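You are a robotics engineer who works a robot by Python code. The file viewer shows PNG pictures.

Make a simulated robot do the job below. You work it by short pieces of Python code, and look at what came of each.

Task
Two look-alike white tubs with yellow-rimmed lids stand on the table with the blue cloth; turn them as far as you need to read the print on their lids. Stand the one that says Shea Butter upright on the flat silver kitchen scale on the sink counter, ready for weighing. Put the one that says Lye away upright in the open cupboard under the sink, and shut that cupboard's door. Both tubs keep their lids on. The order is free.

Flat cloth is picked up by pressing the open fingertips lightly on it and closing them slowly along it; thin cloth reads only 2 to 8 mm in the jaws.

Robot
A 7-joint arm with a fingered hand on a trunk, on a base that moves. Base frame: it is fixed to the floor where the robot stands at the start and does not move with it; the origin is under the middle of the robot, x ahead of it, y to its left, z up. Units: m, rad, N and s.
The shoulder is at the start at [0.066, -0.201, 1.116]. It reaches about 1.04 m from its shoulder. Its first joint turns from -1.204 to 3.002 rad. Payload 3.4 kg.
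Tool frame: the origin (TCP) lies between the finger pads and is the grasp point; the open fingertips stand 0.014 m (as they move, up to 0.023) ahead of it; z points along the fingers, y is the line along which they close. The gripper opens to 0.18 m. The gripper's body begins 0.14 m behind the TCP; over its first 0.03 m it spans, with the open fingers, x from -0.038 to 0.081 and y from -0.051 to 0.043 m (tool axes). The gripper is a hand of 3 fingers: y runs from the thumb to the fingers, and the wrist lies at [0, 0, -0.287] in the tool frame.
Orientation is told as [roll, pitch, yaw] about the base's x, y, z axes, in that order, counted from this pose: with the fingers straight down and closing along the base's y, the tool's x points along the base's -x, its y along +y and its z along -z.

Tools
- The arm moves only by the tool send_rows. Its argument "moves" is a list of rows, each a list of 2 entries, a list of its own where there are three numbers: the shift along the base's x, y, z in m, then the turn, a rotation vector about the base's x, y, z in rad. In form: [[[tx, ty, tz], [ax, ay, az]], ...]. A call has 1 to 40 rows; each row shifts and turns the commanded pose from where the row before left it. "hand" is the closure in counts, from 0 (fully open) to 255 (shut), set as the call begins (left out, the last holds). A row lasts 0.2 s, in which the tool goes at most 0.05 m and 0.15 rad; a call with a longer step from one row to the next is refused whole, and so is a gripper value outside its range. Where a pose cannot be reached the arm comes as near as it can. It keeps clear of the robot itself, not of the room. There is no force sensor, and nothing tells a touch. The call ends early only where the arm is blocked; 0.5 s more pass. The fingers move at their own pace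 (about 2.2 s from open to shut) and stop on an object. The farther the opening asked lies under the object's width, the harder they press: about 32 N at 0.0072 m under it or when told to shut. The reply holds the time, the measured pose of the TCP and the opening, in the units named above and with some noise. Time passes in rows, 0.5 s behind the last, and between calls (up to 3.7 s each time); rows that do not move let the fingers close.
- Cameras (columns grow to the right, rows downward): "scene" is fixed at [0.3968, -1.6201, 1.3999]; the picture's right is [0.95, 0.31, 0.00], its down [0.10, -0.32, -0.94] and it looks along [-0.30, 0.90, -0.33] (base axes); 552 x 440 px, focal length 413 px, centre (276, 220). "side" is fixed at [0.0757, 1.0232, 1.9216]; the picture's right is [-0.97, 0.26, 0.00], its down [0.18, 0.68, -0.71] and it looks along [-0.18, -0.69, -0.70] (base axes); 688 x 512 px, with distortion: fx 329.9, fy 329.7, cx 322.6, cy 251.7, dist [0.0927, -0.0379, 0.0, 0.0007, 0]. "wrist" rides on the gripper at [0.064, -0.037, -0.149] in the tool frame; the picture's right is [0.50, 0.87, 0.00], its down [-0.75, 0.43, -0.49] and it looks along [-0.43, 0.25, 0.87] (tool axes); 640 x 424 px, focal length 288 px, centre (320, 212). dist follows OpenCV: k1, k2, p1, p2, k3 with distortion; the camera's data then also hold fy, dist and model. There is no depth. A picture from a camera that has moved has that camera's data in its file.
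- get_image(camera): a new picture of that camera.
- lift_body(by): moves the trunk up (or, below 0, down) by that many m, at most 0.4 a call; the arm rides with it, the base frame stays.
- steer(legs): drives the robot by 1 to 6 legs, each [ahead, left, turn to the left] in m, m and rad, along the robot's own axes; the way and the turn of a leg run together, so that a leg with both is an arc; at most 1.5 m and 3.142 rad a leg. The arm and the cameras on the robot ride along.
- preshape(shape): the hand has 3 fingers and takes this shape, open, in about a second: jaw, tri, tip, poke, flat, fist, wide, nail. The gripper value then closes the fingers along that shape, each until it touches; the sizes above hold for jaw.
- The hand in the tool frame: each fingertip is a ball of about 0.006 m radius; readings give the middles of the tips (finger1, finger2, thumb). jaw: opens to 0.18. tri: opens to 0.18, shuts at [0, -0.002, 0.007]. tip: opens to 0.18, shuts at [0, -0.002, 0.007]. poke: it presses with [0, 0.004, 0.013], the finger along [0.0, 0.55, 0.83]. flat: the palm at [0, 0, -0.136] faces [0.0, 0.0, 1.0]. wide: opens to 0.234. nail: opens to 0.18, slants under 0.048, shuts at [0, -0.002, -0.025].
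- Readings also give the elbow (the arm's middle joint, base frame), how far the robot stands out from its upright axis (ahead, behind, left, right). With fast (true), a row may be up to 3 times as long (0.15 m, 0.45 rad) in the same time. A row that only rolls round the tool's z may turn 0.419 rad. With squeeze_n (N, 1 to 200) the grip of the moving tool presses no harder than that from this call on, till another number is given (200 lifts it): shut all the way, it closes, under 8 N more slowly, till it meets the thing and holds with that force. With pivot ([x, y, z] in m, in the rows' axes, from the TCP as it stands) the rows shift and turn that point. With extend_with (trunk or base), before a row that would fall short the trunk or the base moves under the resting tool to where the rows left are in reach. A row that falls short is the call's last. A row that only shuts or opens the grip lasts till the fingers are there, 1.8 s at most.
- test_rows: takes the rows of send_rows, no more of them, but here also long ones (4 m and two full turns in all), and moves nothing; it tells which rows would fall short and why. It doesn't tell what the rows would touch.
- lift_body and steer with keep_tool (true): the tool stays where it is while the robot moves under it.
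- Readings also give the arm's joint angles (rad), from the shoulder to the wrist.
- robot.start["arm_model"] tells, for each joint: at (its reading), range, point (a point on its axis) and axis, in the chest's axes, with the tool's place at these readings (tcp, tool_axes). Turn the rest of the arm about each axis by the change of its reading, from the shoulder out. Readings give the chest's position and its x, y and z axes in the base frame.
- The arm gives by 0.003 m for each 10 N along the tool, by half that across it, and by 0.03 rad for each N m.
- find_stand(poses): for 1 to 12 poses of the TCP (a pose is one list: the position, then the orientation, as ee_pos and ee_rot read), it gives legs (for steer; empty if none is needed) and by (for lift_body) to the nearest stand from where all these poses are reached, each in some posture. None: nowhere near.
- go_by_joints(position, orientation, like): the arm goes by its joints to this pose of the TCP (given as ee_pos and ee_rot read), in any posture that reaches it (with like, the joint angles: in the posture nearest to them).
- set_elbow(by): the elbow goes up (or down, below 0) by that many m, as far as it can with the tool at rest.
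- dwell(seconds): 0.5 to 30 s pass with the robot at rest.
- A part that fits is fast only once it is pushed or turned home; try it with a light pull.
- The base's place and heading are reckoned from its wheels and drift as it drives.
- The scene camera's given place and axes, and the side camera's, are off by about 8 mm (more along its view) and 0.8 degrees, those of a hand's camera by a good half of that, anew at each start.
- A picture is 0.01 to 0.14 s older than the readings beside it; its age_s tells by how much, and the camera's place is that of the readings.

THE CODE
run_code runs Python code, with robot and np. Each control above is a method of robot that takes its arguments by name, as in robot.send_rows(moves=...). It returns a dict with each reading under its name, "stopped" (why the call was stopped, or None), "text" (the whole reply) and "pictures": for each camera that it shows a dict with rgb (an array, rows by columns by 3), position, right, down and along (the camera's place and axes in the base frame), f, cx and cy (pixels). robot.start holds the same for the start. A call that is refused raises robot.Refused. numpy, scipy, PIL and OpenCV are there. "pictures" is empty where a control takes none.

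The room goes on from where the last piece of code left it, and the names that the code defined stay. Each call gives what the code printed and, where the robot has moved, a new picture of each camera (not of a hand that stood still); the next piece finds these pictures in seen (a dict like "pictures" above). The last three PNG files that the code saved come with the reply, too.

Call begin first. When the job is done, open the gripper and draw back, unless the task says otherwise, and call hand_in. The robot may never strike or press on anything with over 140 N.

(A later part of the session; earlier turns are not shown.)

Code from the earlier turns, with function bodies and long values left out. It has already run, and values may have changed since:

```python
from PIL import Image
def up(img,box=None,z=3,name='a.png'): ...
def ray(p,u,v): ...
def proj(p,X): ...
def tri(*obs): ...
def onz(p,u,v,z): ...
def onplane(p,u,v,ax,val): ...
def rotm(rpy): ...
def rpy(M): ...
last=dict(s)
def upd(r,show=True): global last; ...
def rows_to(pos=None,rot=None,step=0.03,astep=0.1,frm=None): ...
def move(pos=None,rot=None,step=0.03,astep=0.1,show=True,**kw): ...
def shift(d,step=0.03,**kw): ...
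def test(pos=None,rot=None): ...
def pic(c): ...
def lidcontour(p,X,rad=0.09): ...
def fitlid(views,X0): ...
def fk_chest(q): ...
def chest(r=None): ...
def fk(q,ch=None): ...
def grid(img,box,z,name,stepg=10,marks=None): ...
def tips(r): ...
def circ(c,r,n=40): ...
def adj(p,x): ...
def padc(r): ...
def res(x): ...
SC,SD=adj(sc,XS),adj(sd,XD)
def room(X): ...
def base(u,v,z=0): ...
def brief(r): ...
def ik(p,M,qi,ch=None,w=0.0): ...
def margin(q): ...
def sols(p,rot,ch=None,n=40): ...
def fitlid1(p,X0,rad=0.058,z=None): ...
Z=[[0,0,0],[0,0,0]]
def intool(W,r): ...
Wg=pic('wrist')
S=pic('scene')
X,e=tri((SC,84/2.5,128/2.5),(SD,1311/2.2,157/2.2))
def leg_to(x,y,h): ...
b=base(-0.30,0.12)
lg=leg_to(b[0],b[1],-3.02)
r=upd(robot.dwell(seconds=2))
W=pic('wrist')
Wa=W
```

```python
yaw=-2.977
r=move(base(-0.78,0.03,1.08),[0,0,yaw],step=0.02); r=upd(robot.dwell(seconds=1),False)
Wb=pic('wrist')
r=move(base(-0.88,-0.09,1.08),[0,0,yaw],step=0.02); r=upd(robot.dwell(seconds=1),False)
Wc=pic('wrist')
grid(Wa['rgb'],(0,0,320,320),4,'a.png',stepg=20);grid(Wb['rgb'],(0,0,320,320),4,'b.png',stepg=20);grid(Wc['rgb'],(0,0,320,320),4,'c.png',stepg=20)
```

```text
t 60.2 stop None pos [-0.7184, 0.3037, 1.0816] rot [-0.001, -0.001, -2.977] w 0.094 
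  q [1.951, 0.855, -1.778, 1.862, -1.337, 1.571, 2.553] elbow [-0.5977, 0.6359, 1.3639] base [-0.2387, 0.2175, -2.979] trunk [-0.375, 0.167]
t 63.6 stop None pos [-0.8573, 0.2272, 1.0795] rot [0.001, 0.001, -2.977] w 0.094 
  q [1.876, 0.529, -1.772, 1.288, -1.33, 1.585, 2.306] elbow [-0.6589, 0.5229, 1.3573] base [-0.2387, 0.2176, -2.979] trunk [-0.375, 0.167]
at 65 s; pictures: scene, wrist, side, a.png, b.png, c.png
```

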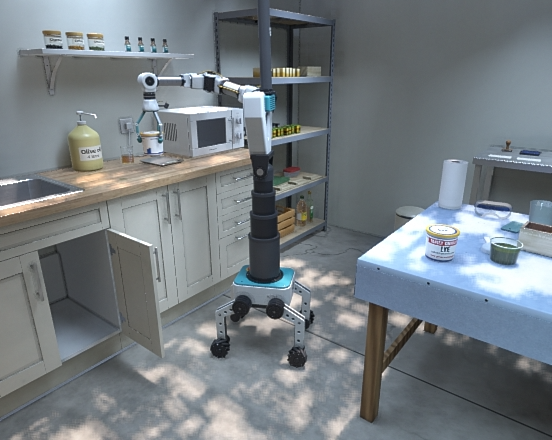

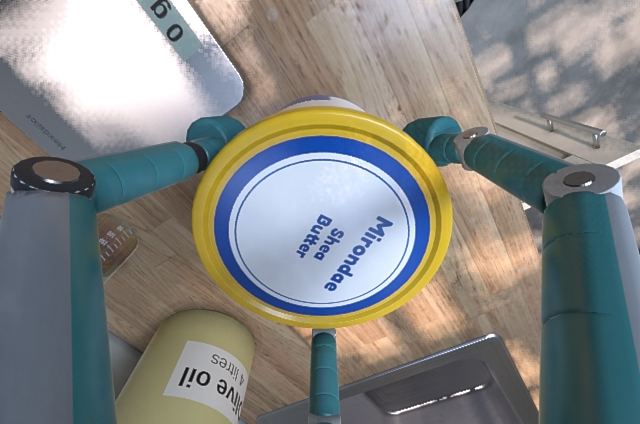

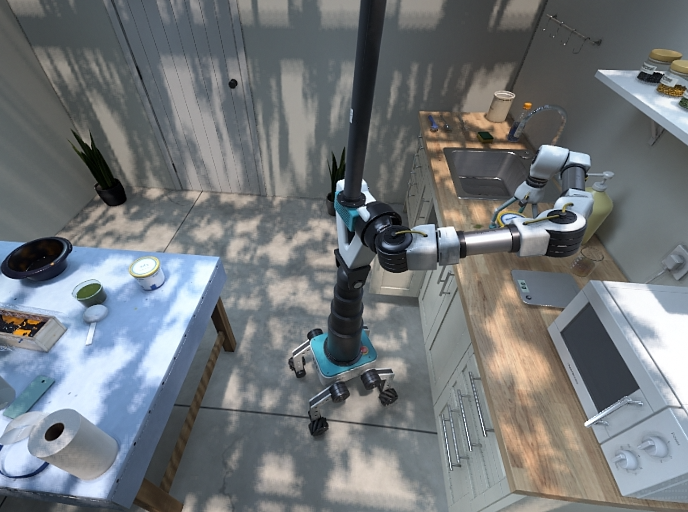

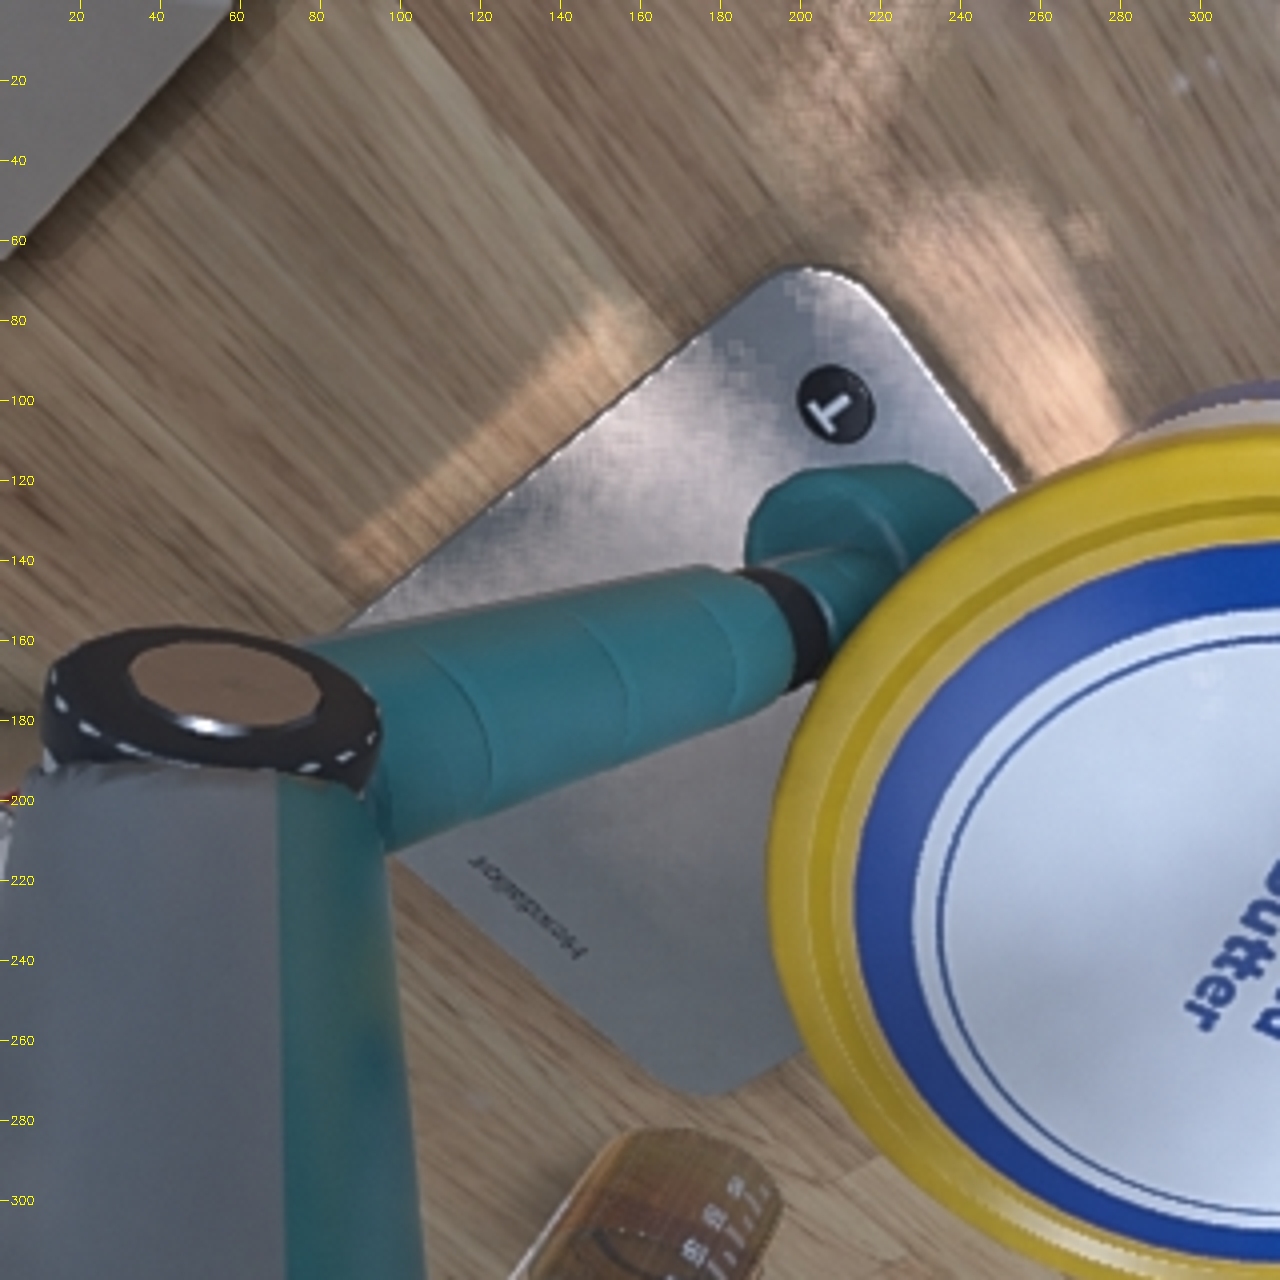

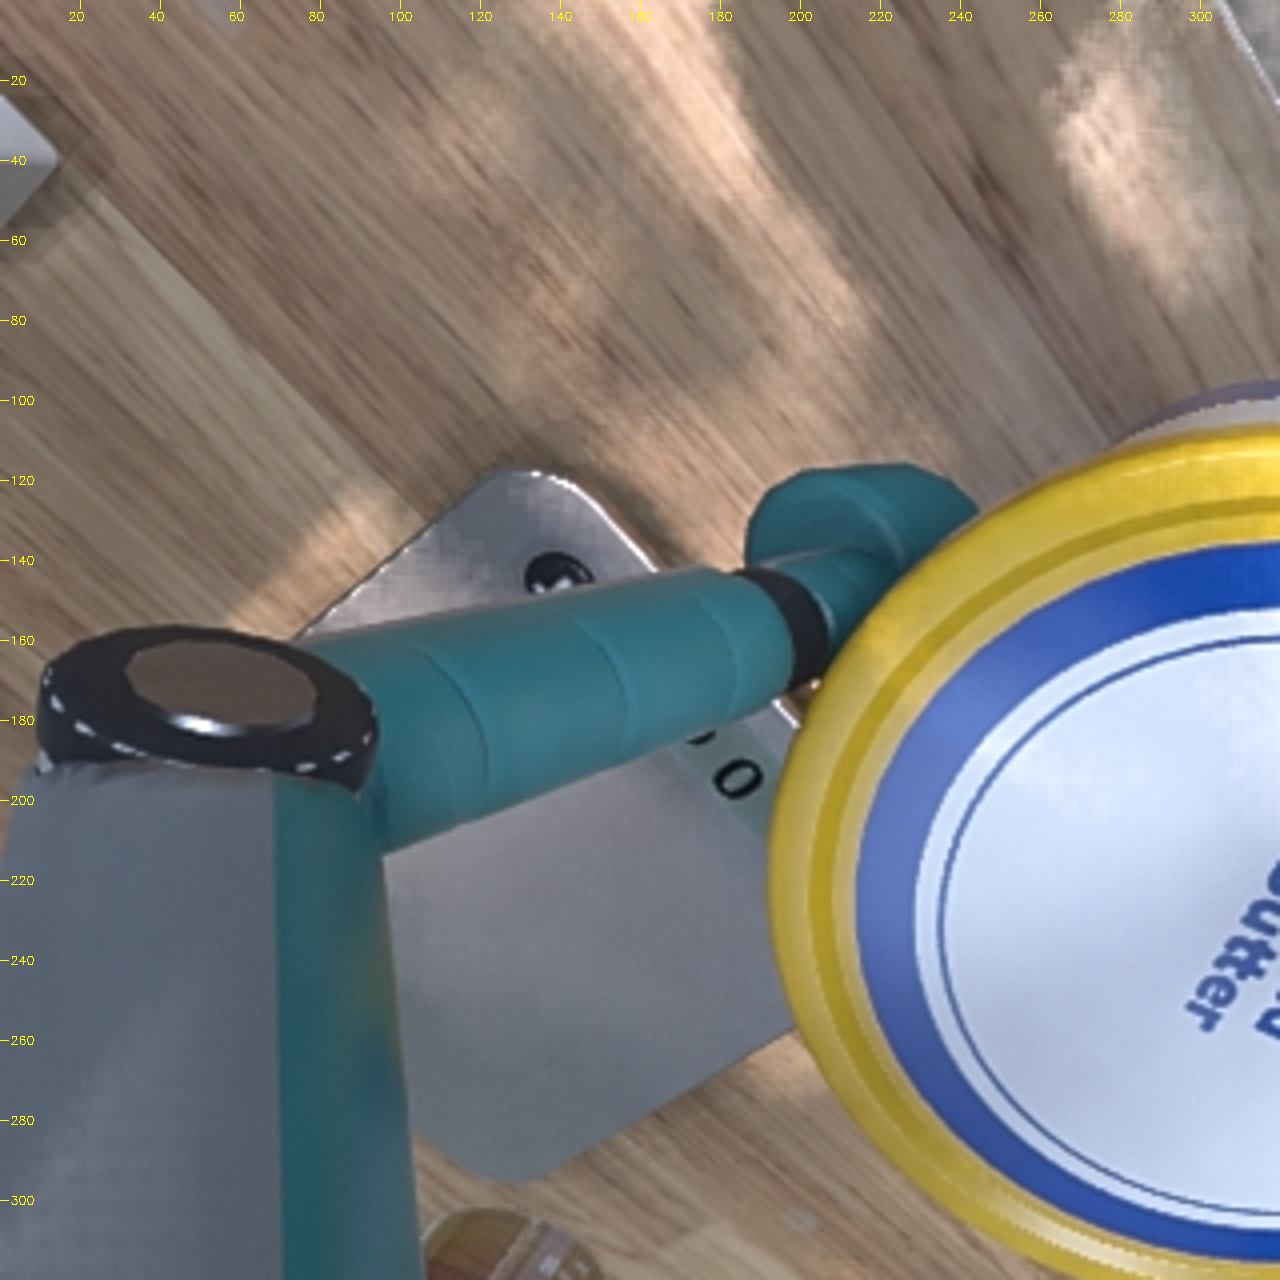

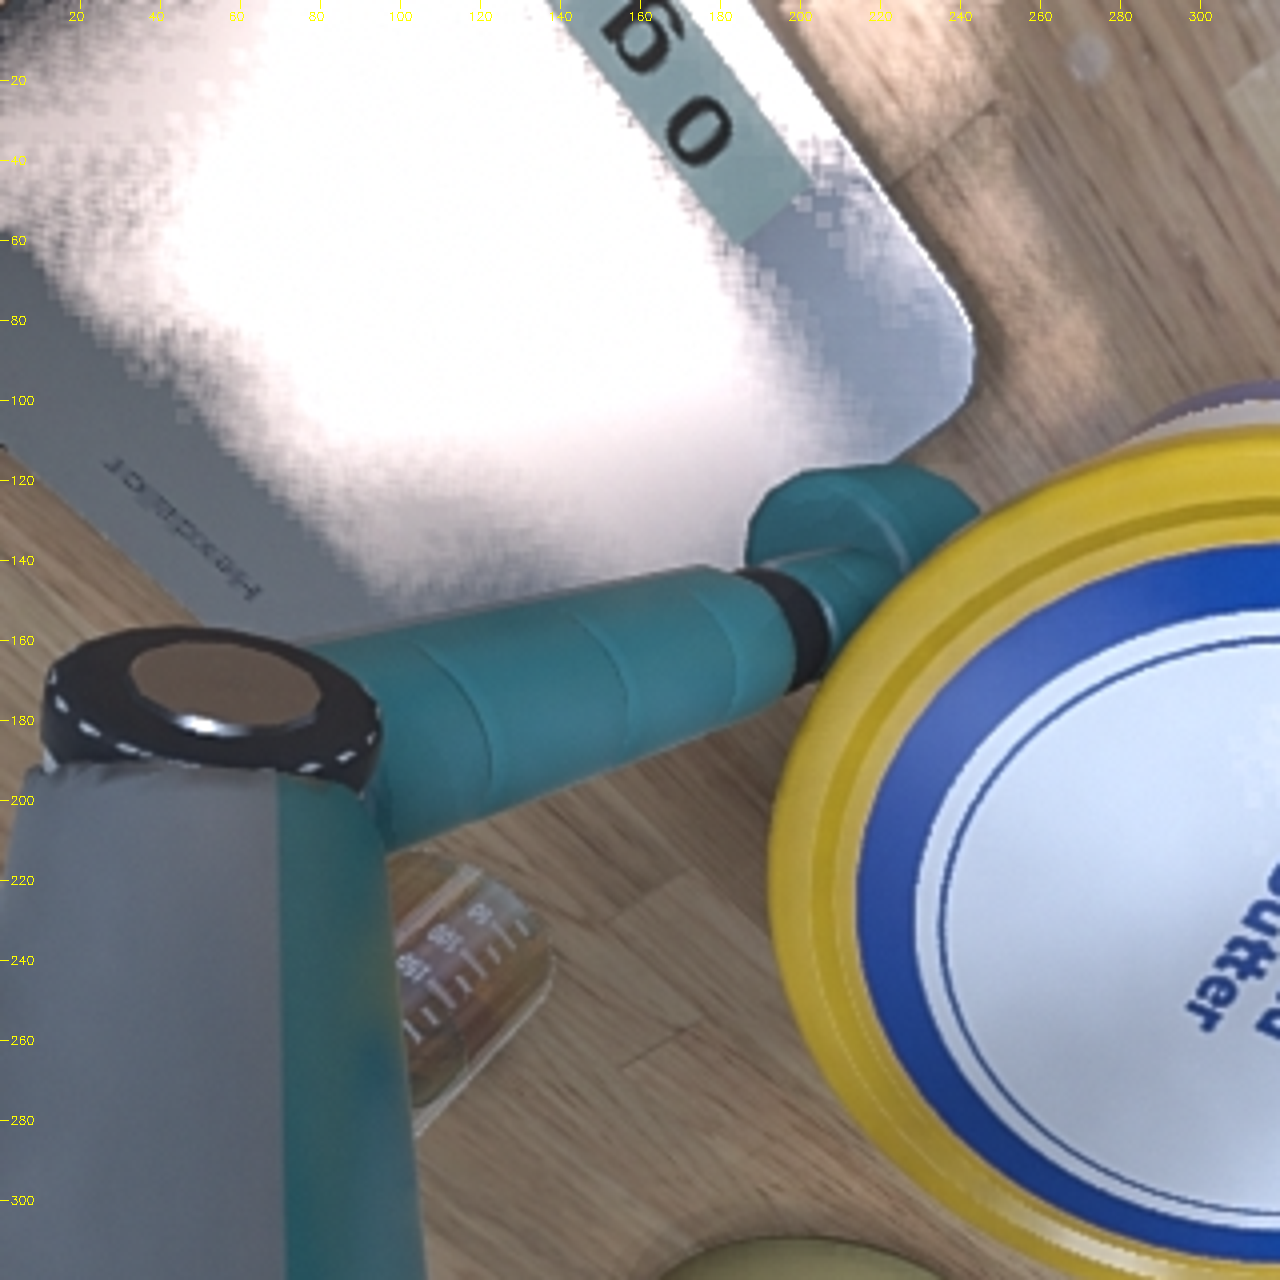

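```python
def T(name,*o):
    X,e=tri(*[(p,u/4,v/4) for p,u,v in o]); print(name,room(X),e); return X
T('H',(Wa,579,953),(Wc,251,592))
T('r',(Wa,476,861),(Wc,112,465))
T('zero',(Wb,738,778),(Wc,699,131))
T('corner FR',(Wa,820,268),(Wb,535,472))
T('corner BL',(Wa,708,1095),(Wb,518,1182))
T('speck',(Wb,232,22),(Wb,232,22),(Wa,1181,82)) if 0 else None
zs=0.925
for n,p,pts in [('right edge',Wa,[(760,280),(350,622)]),('front',Wa,[(880,305),(1015,487)]),('front',Wc,[(750,2),(960,298)]),('left',Wc,[(960,408),(885,462)]),('left',Wb,[(790,1032),(560,1170)]),('back',Wa,[(400,850),(660,1080)]),('back',Wc,[(3,447),(200,625)]),('button',Wa,[(836,404)]),('disp',Wc,[(745,245),(545,0)]),('beaker',Wa,[(660,1130)])]:
    print(n,[room(onz(p,u/4,v/4,zs))[:2] for u,v in pts])
print('leaf',room(tri((Wa,877/2,627/2),(SD,1050/2.2,497/2.2))[0]))
```

```text
H [-1.1189  0.0301  0.9385] [0.0012 0.0012]
r [-1.1213  0.0677  0.9375] [0.0011 0.0011]
zero [-0.9469  0.0473  0.9366] [0.0001 0.0001]
corner FR [-0.9372  0.1368  0.9283] [0.0002 0.0002]
corner BL [-1.1443 -0.039   0.921 ] [0.0001 0.0001]
right edge [array([-0.9521,  0.1425]), array([-1.1054,  0.1352])]
front [array([-0.9312,  0.1243]), array([-0.9287,  0.0744])]
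front [array([-0.9248,  0.062 ]), array([-0.9213, -0.0059])]
left [array([-0.9366, -0.0255]), array([-0.9611, -0.0263])]
left [array([-1.006, -0.034]), array([-1.1212, -0.0407])]
back [array([-1.152 ,  0.0805]), array([-1.1496, -0.0241])]
back [array([-1.1513,  0.0878]), array([-1.1502,  0.0335])]
button [array([-0.9549,  0.1125])]
disp [array([-0.9577,  0.0281]), array([-0.9623,  0.0841])]
beaker [array([-1.166 , -0.0406])]
leaf [-0.8552 -0.2655  0.9348]
at 65 s; pictures: none, as the robot has not moved
```

```python
zs=0.937
for n,p,pts in [('right edge',Wa,[(760,280),(350,622)]),('front',Wa,[(880,305),(1015,487)]),('front',Wc,[(750,2),(960,298)]),('left',Wc,[(960,408),(885,462)]),('left',Wb,[(790,1032),(560,1170)]),('back',Wa,[(400,850),(660,1080)]),('back',Wc,[(3,447),(200,625)]),('button',Wa,[(836,404)])]:
    print(n,[room(onz(p,u/4,v/4,zs))[:2] for u,v in pts])
tgt=base(-1.036,0.05,1.04)
t=robot.test_rows(moves=rows_to(tgt,[0,0,yaw])+[[[0,0,-0.04],[0,0,0]],[[0,0,0.1],[0,0,0]]]); print(t['text'])
q,e=ik(tgt,rotm([0,0,yaw]),np.array(last['joint angles']),w=0.001); print(q,e,[room(a) for a in fk(q)[2]])
```

```text
right edge [array([-0.9476,  0.1407]), array([-1.0947,  0.1336])]
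front [array([-0.9275,  0.1232]), array([-0.925 ,  0.0753])]
front [array([-0.9216,  0.0585]), array([-0.9183, -0.0066])]
left [array([-0.933 , -0.0255]), array([-0.9565, -0.0263])]
left [array([-0.9956, -0.029 ]), array([-1.1063, -0.0354])]
back [array([-1.1395,  0.0811]), array([-1.1371, -0.0193])]
back [array([-1.1392,  0.0833]), array([-1.138 ,  0.0311])]
button [array([-0.9502,  0.1119])]
every row is in reach
fingertips at the last pose, as now bent (base frame): [[-0.903, 0.393, 1.093], [-0.997, 0.374, 1.093], [-0.958, 0.463, 1.093]]
[ 1.802   0.7167 -1.8192  0.983  -1.3784  1.5625  1.8152] 4.236993312281886e-06 [array([-0.3885,  0.212 ,  1.2681]), array([-0.4259,  0.2769,  1.2682]), array([-0.5377,  0.2998,  1.286 ]), array([-0.8053,  0.3223,  1.324 ]), array([-0.9089,  0.2658,  1.3292]), array([-1.036 ,  0.05  ,  1.3272]), array([-1.0361,  0.05  ,  1.2722])]
at 65 s; pictures: scene, wrist, side
```

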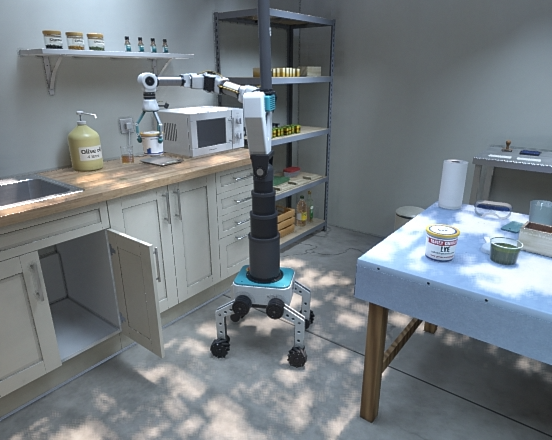

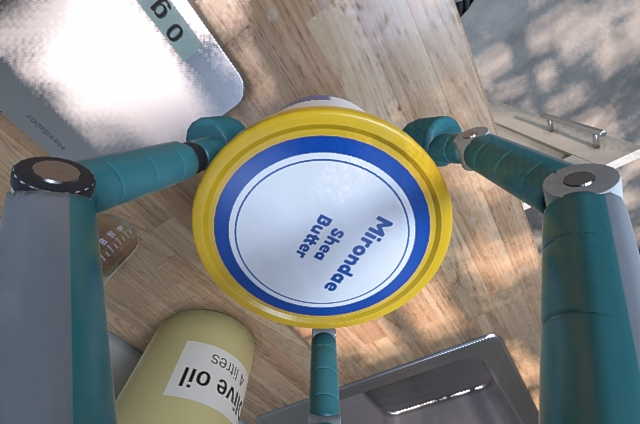

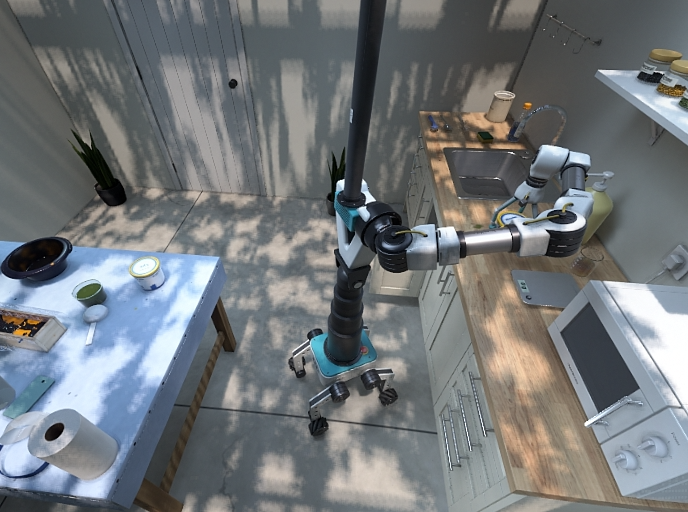

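```python
r=move(base(-0.93,0.03,1.06),[0,0,yaw],step=0.02)
r=move(base(-1.035,0.053,1.04),[0,0,yaw],step=0.015); r=upd(robot.dwell(seconds=1))
print(room(last['ee_pos']),room(last['elbow']))
Wd=pic('wrist'); S=pic('scene'); D=pic('side')
rect=np.array([base(-0.926,0.142,zs),base(-1.14,0.131,zs),base(-1.136,-0.037,zs),base(-0.918,-0.025,zs)])
grid(Wd['rgb'],(0,0,640,424),2,'a.png',stepg=50,marks=proj(Wd,np.vstack([np.linspace(rect[i],rect[(i+1)%4],15) for i in range(4)])))
grid(S['rgb'],(110,70,230,180),10,'b.png')
grid(D['rgb'],(480,170,660,330),6,'c.png')
```

```text
t 66.7 stop None pos [-0.8568, 0.3579, 1.061] rot [0.001, -0.001, -2.977] w 0.094 
  q [1.888, 0.806, -1.808, 1.417, -1.375, 1.576, 2.157] elbow [-0.6137, 0.6197, 1.3439] base [-0.2386, 0.2176, -2.979] trunk [-0.375, 0.167]
t 69.0 stop None pos [-0.9513, 0.415, 1.0395] rot [0.001, -0.001, -2.977] w 0.094 
  q [1.81, 0.721, -1.808, 1.011, -1.391, 1.571, 1.84] elbow [-0.6367, 0.5887, 1.323] base [-0.2388, 0.2175, -2.979] trunk [-0.375, 0.167]
t 70.0 stop None pos [-0.9514, 0.4148, 1.0396] rot [0.001, -0.001, -2.977] w 0.094 
  q [1.81, 0.721, -1.81, 1.011, -1.391, 1.571, 1.841] elbow [-0.6366, 0.5906, 1.3261] base [-0.2387, 0.2175, -2.979] trunk [-0.375, 0.167]
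[-1.0366  0.0517  1.0396] [-0.8043  0.3275  1.3261]
at 70 s; pictures: scene, wrist, side, a.png, b.png, c.png
```

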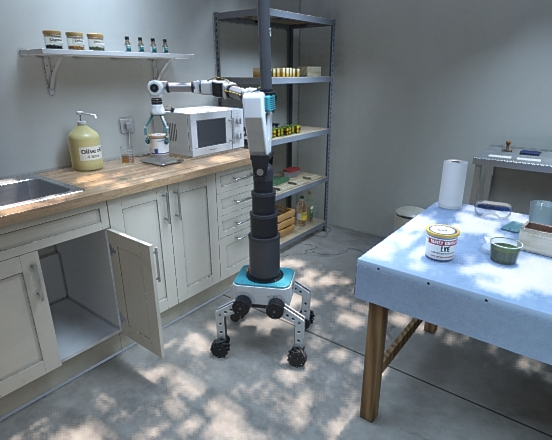

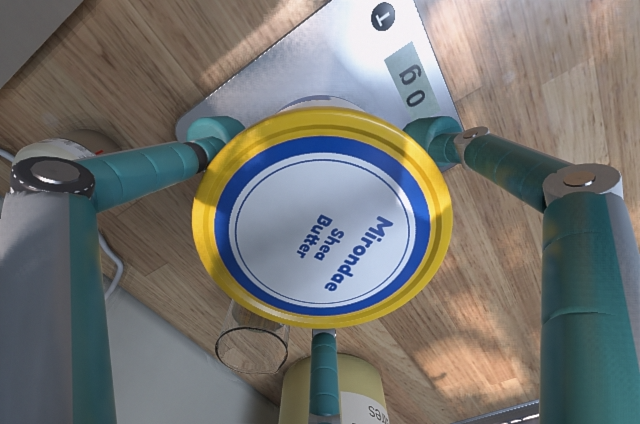

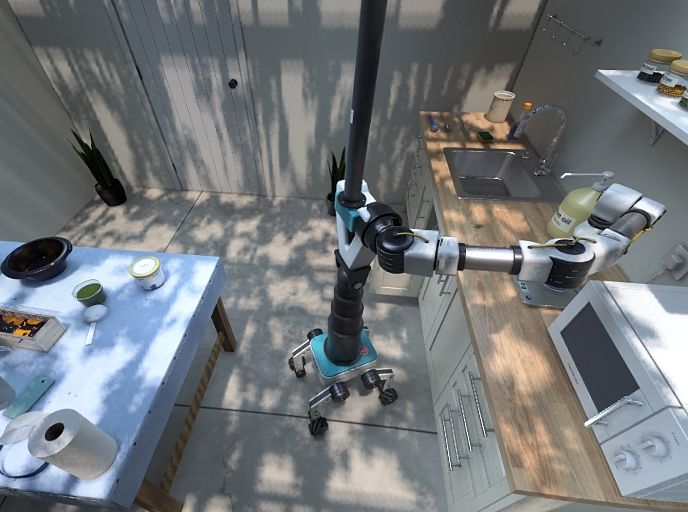

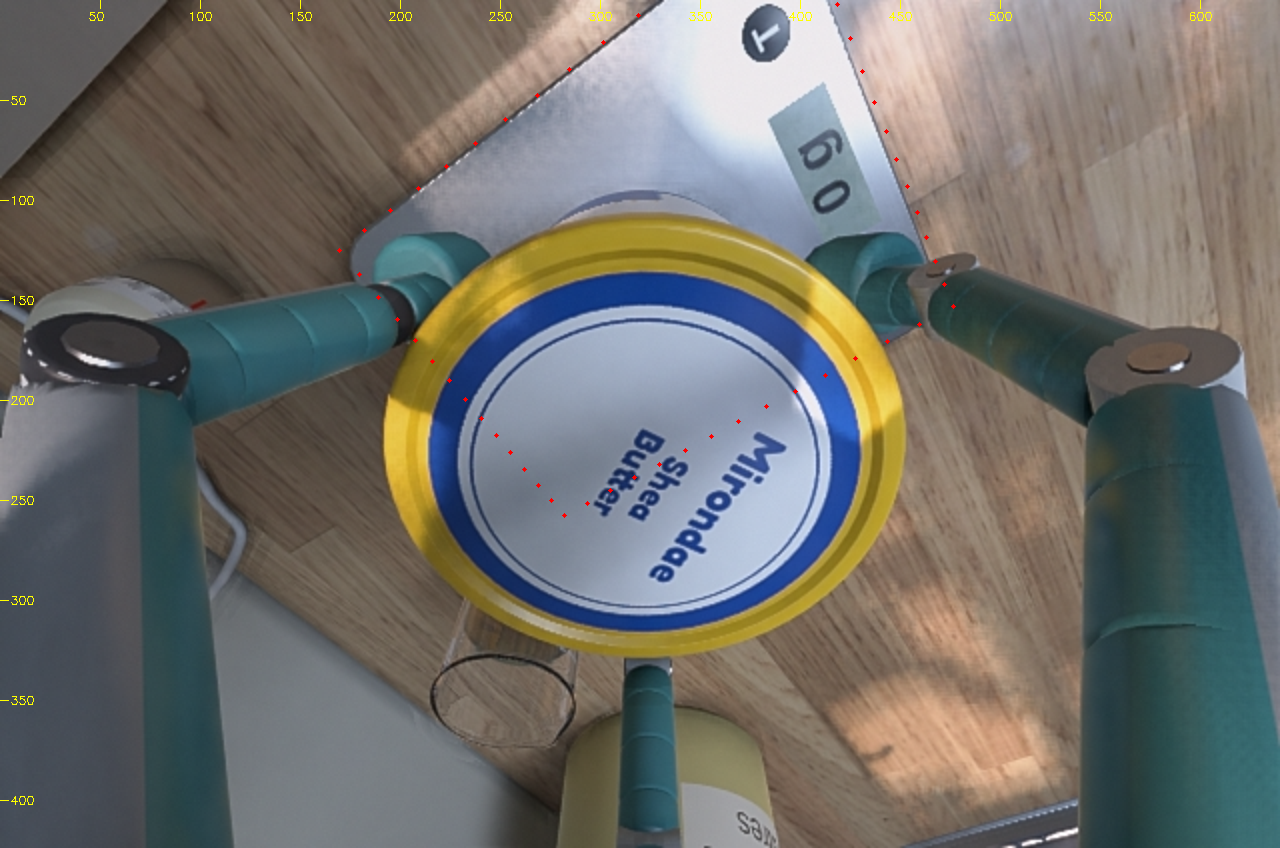

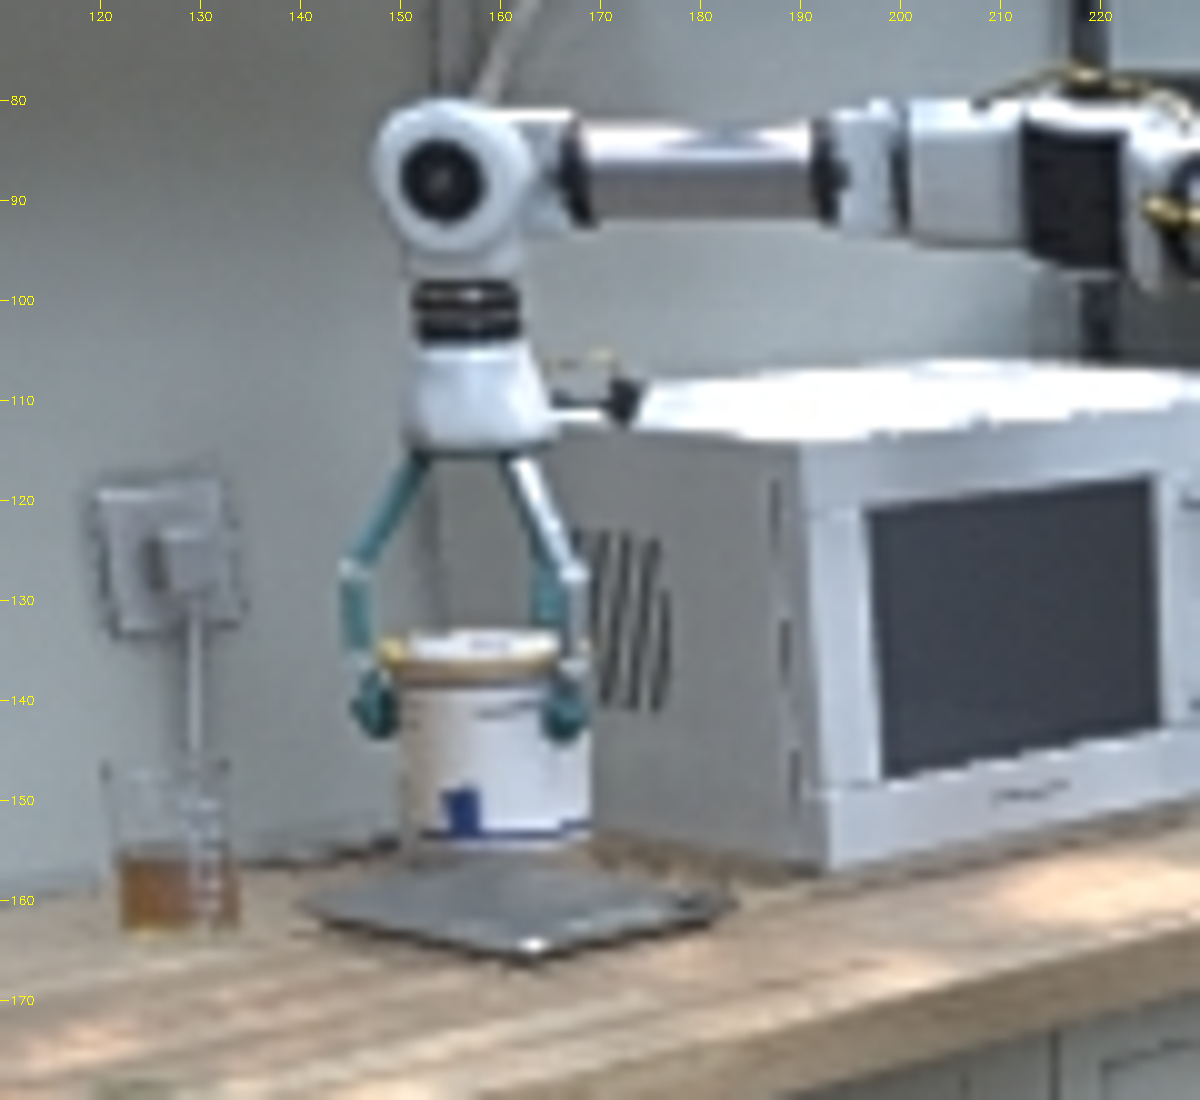

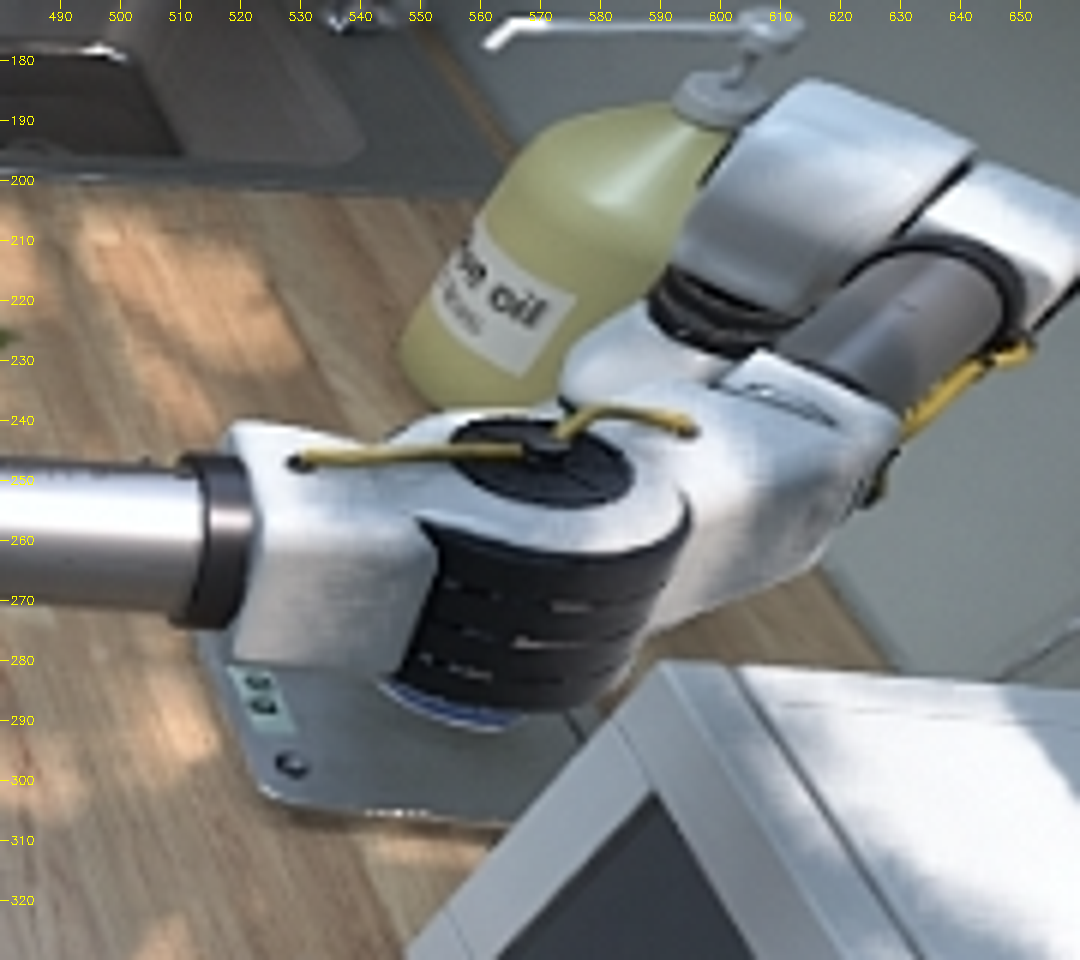

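```python
def disp(W):
    c=proj(W,base(-0.948,0.055,zs))[0].astype(int)
    im=Image.fromarray(W['rgb']).crop((c[0]-60,c[1]-60,c[0]+60,c[1]+60)).resize((360,360),Image.BICUBIC).rotate(115)
    return np.array(im)
ims=[]
r=shift([0,0,-0.028],step=0.006); ims.append(disp(pic('wrist')))
for i in range(2):
    r=shift([0,0,-0.003],step=0.0015); ims.append(disp(pic('wrist')))
Image.fromarray(np.hstack(ims)).save('a.png')
```

```text
t 71.7 stop None pos [-0.9503, 0.4158, 1.0115] rot [0.001, -0.001, -2.977] w 0.094 
  q [1.768, 0.726, -1.812, 1.021, -1.401, 1.527, 1.847] elbow [-0.6367, 0.5918, 1.3094] base [-0.2387, 0.2175, -2.979] trunk [-0.375, 0.167]
t 72.8 stop None pos [-0.95, 0.4145, 1.0089] rot [0.001, -0.001, -2.977] w 0.094 
  q [1.765, 0.728, -1.812, 1.026, -1.403, 1.522, 1.85] elbow [-0.6366, 0.5932, 1.3113] base [-0.2387, 0.2175, -2.979] trunk [-0.375, 0.167]
t 73.9 stop None pos [-0.9508, 0.4139, 1.0067] rot [0.001, -0.001, -2.977] w 0.094 
  q [1.759, 0.726, -1.812, 1.023, -1.405, 1.518, 1.848] elbow [-0.6344, 0.59, 1.3119] base [-0.2387, 0.2175, -2.979] trunk [-0.375, 0.167]
at 74 s; pictures: scene, wrist, side, a.png
```

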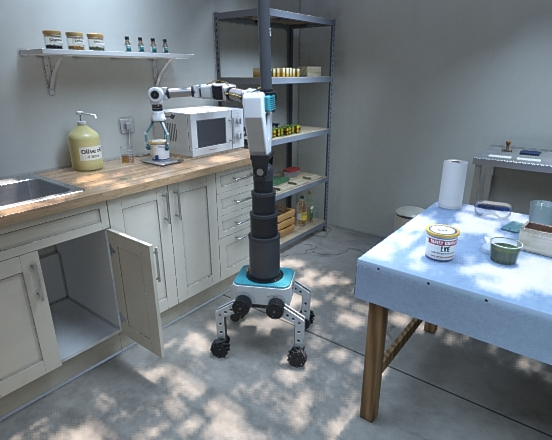

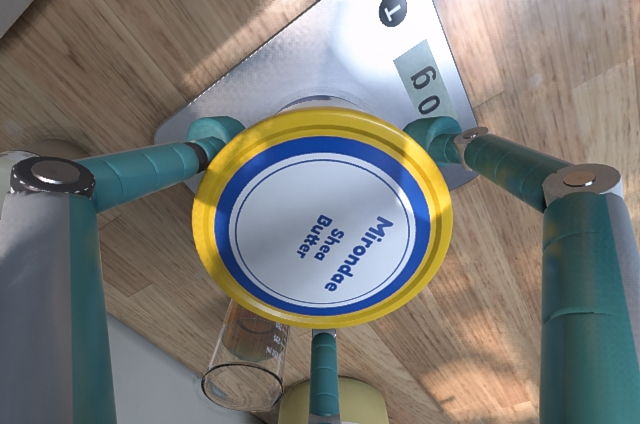

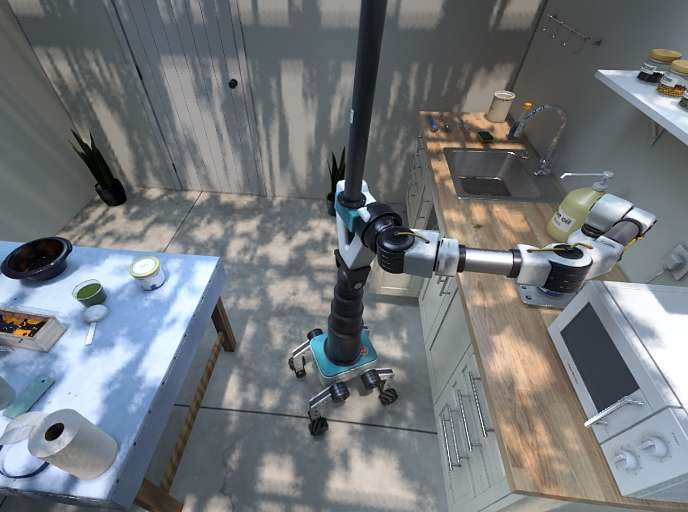

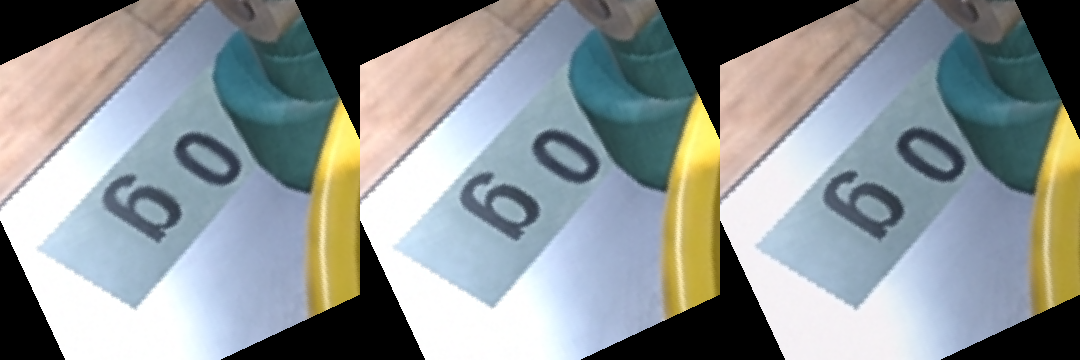

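```python
def disp(W):
    c=proj(W,base(-0.948,0.055,zs))[0].astype(int)
    im=Image.fromarray(W['rgb']).crop((c[0]-60,c[1]-60,c[0]+60,c[1]+60)).resize((360,360),Image.BICUBIC).rotate(-115)
    return np.array(im)
ims=[]
for i in range(2):
    r=shift([0,0,-0.0025],step=0.0015); ims.append(disp(pic('wrist'))); print(r['fingertips'])
Image.fromarray(np.hstack(ims)).save('a.png')
```

```text
t 75.0 stop None pos [-0.9509, 0.4152, 1.0037] rot [0.001, -0.001, -2.977] w 0.094 
  q [1.756, 0.724, -1.812, 1.018, -1.403, 1.515, 1.845] elbow [-0.6368, 0.5903, 1.3082] base [-0.2387, 0.2176, -2.979] trunk [-0.375, 0.167]
[[0.0431, 0.0271, 0.0062], [-0.0525, 0.0314, 0.0074], [0.0002, -0.0509, 0.0061]]
t 76.1 stop None pos [-0.95, 0.4148, 1.0036] rot [0.003, -0.002, -2.977] w 0.0939 
  q [1.754, 0.726, -1.812, 1.019, -1.403, 1.515, 1.847] elbow [-0.639, 0.5927, 1.3062] base [-0.2387, 0.2175, -2.979] trunk [-0.375, 0.167]
[[0.0431, 0.0271, 0.0062], [-0.0528, 0.0331, 0.0069], [0.0002, -0.0509, 0.0061]]
at 76 s; pictures: scene, wrist, side, a.png
```

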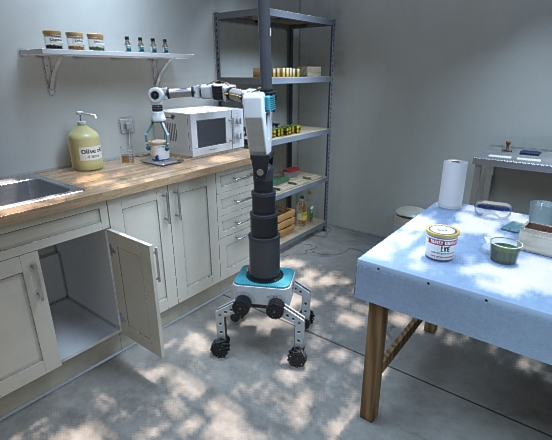

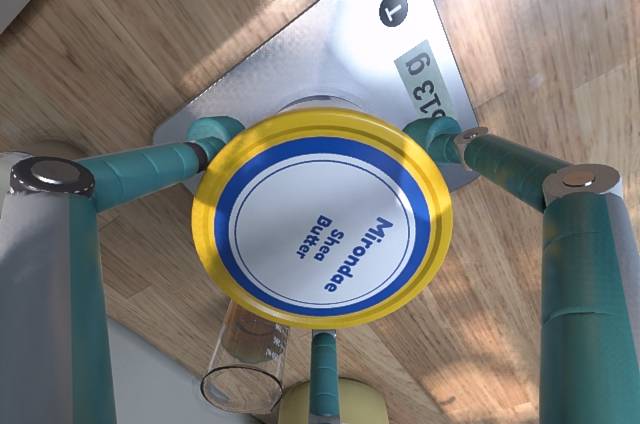

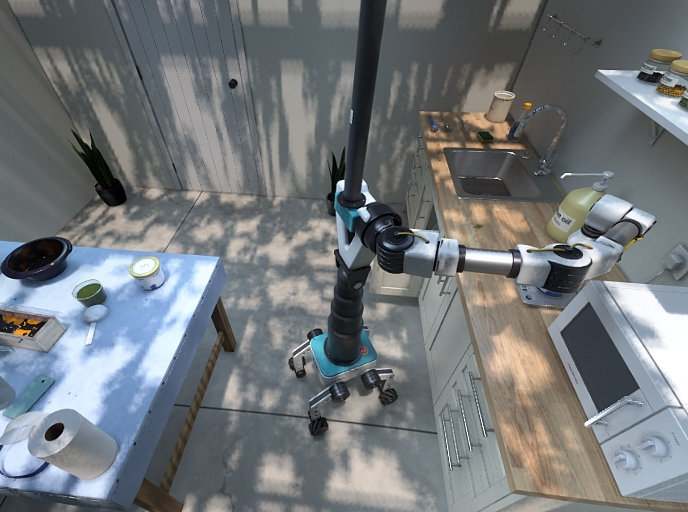

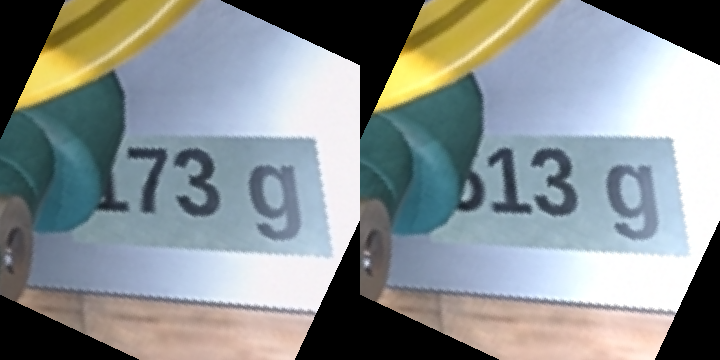

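```python
r=upd(robot.send_rows(moves=[Z]*2,hand=20)); r=upd(robot.dwell(seconds=1))
W=pic('wrist'); a=disp(W)
assert last['gripper_width']>0.15
r=shift([0,0,0.095],step=0.015)
We=pic('wrist')
r=move(base(-0.86,0.03,1.11),[0,0,yaw],step=0.025)
r=upd(robot.dwell(seconds=1),False)
W=pic('wrist'); Image.fromarray(np.hstack([a,disp(We)])).save('a.png'); up(We['rgb'],None,2,'b.png')
S=pic('scene');grid(S['rgb'],(110,70,230,180),8,'c.png')
```

```text
t 78.1 stop None pos [-0.9497, 0.4139, 1.0004] rot [0.001, -0.004, -2.977] w 0.1667 
  q [1.751, 0.726, -1.812, 1.021, -1.407, 1.51, 1.847] elbow [-0.6359, 0.59, 1.3063] base [-0.2387, 0.2175, -2.979] trunk [-0.375, 0.167]
t 79.1 stop None pos [-0.9497, 0.4139, 1.0004] rot [0.001, -0.004, -2.977] w 0.1666 
  q [1.751, 0.726, -1.812, 1.021, -1.407, 1.51, 1.848] elbow [-0.6359, 0.59, 1.3063] base [-0.2387, 0.2175, -2.979] trunk [-0.375, 0.167]
t 81.1 stop None pos [-0.9502, 0.4142, 1.0988] rot [0.003, -0.004, -2.977] w 0.1666 
  q [1.913, 0.691, -1.84, 0.96, -1.342, 1.651, 1.815] elbow [-0.6352, 0.5839, 1.3541] base [-0.2387, 0.2175, -2.979] trunk [-0.375, 0.167]
t 83.2 stop None pos [-0.7919, 0.3343, 1.1078] rot [-0.003, 0.0, -2.978] w 0.1666 
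  q [2.011, 0.833, -1.81, 1.611, -1.302, 1.634, 2.323] elbow [-0.5989, 0.6304, 1.3694] base [-0.2386, 0.2176, -2.979] trunk [-0.375, 0.167]
at 84 s; pictures: scene, wrist, side, a.png, b.png, c.png
```

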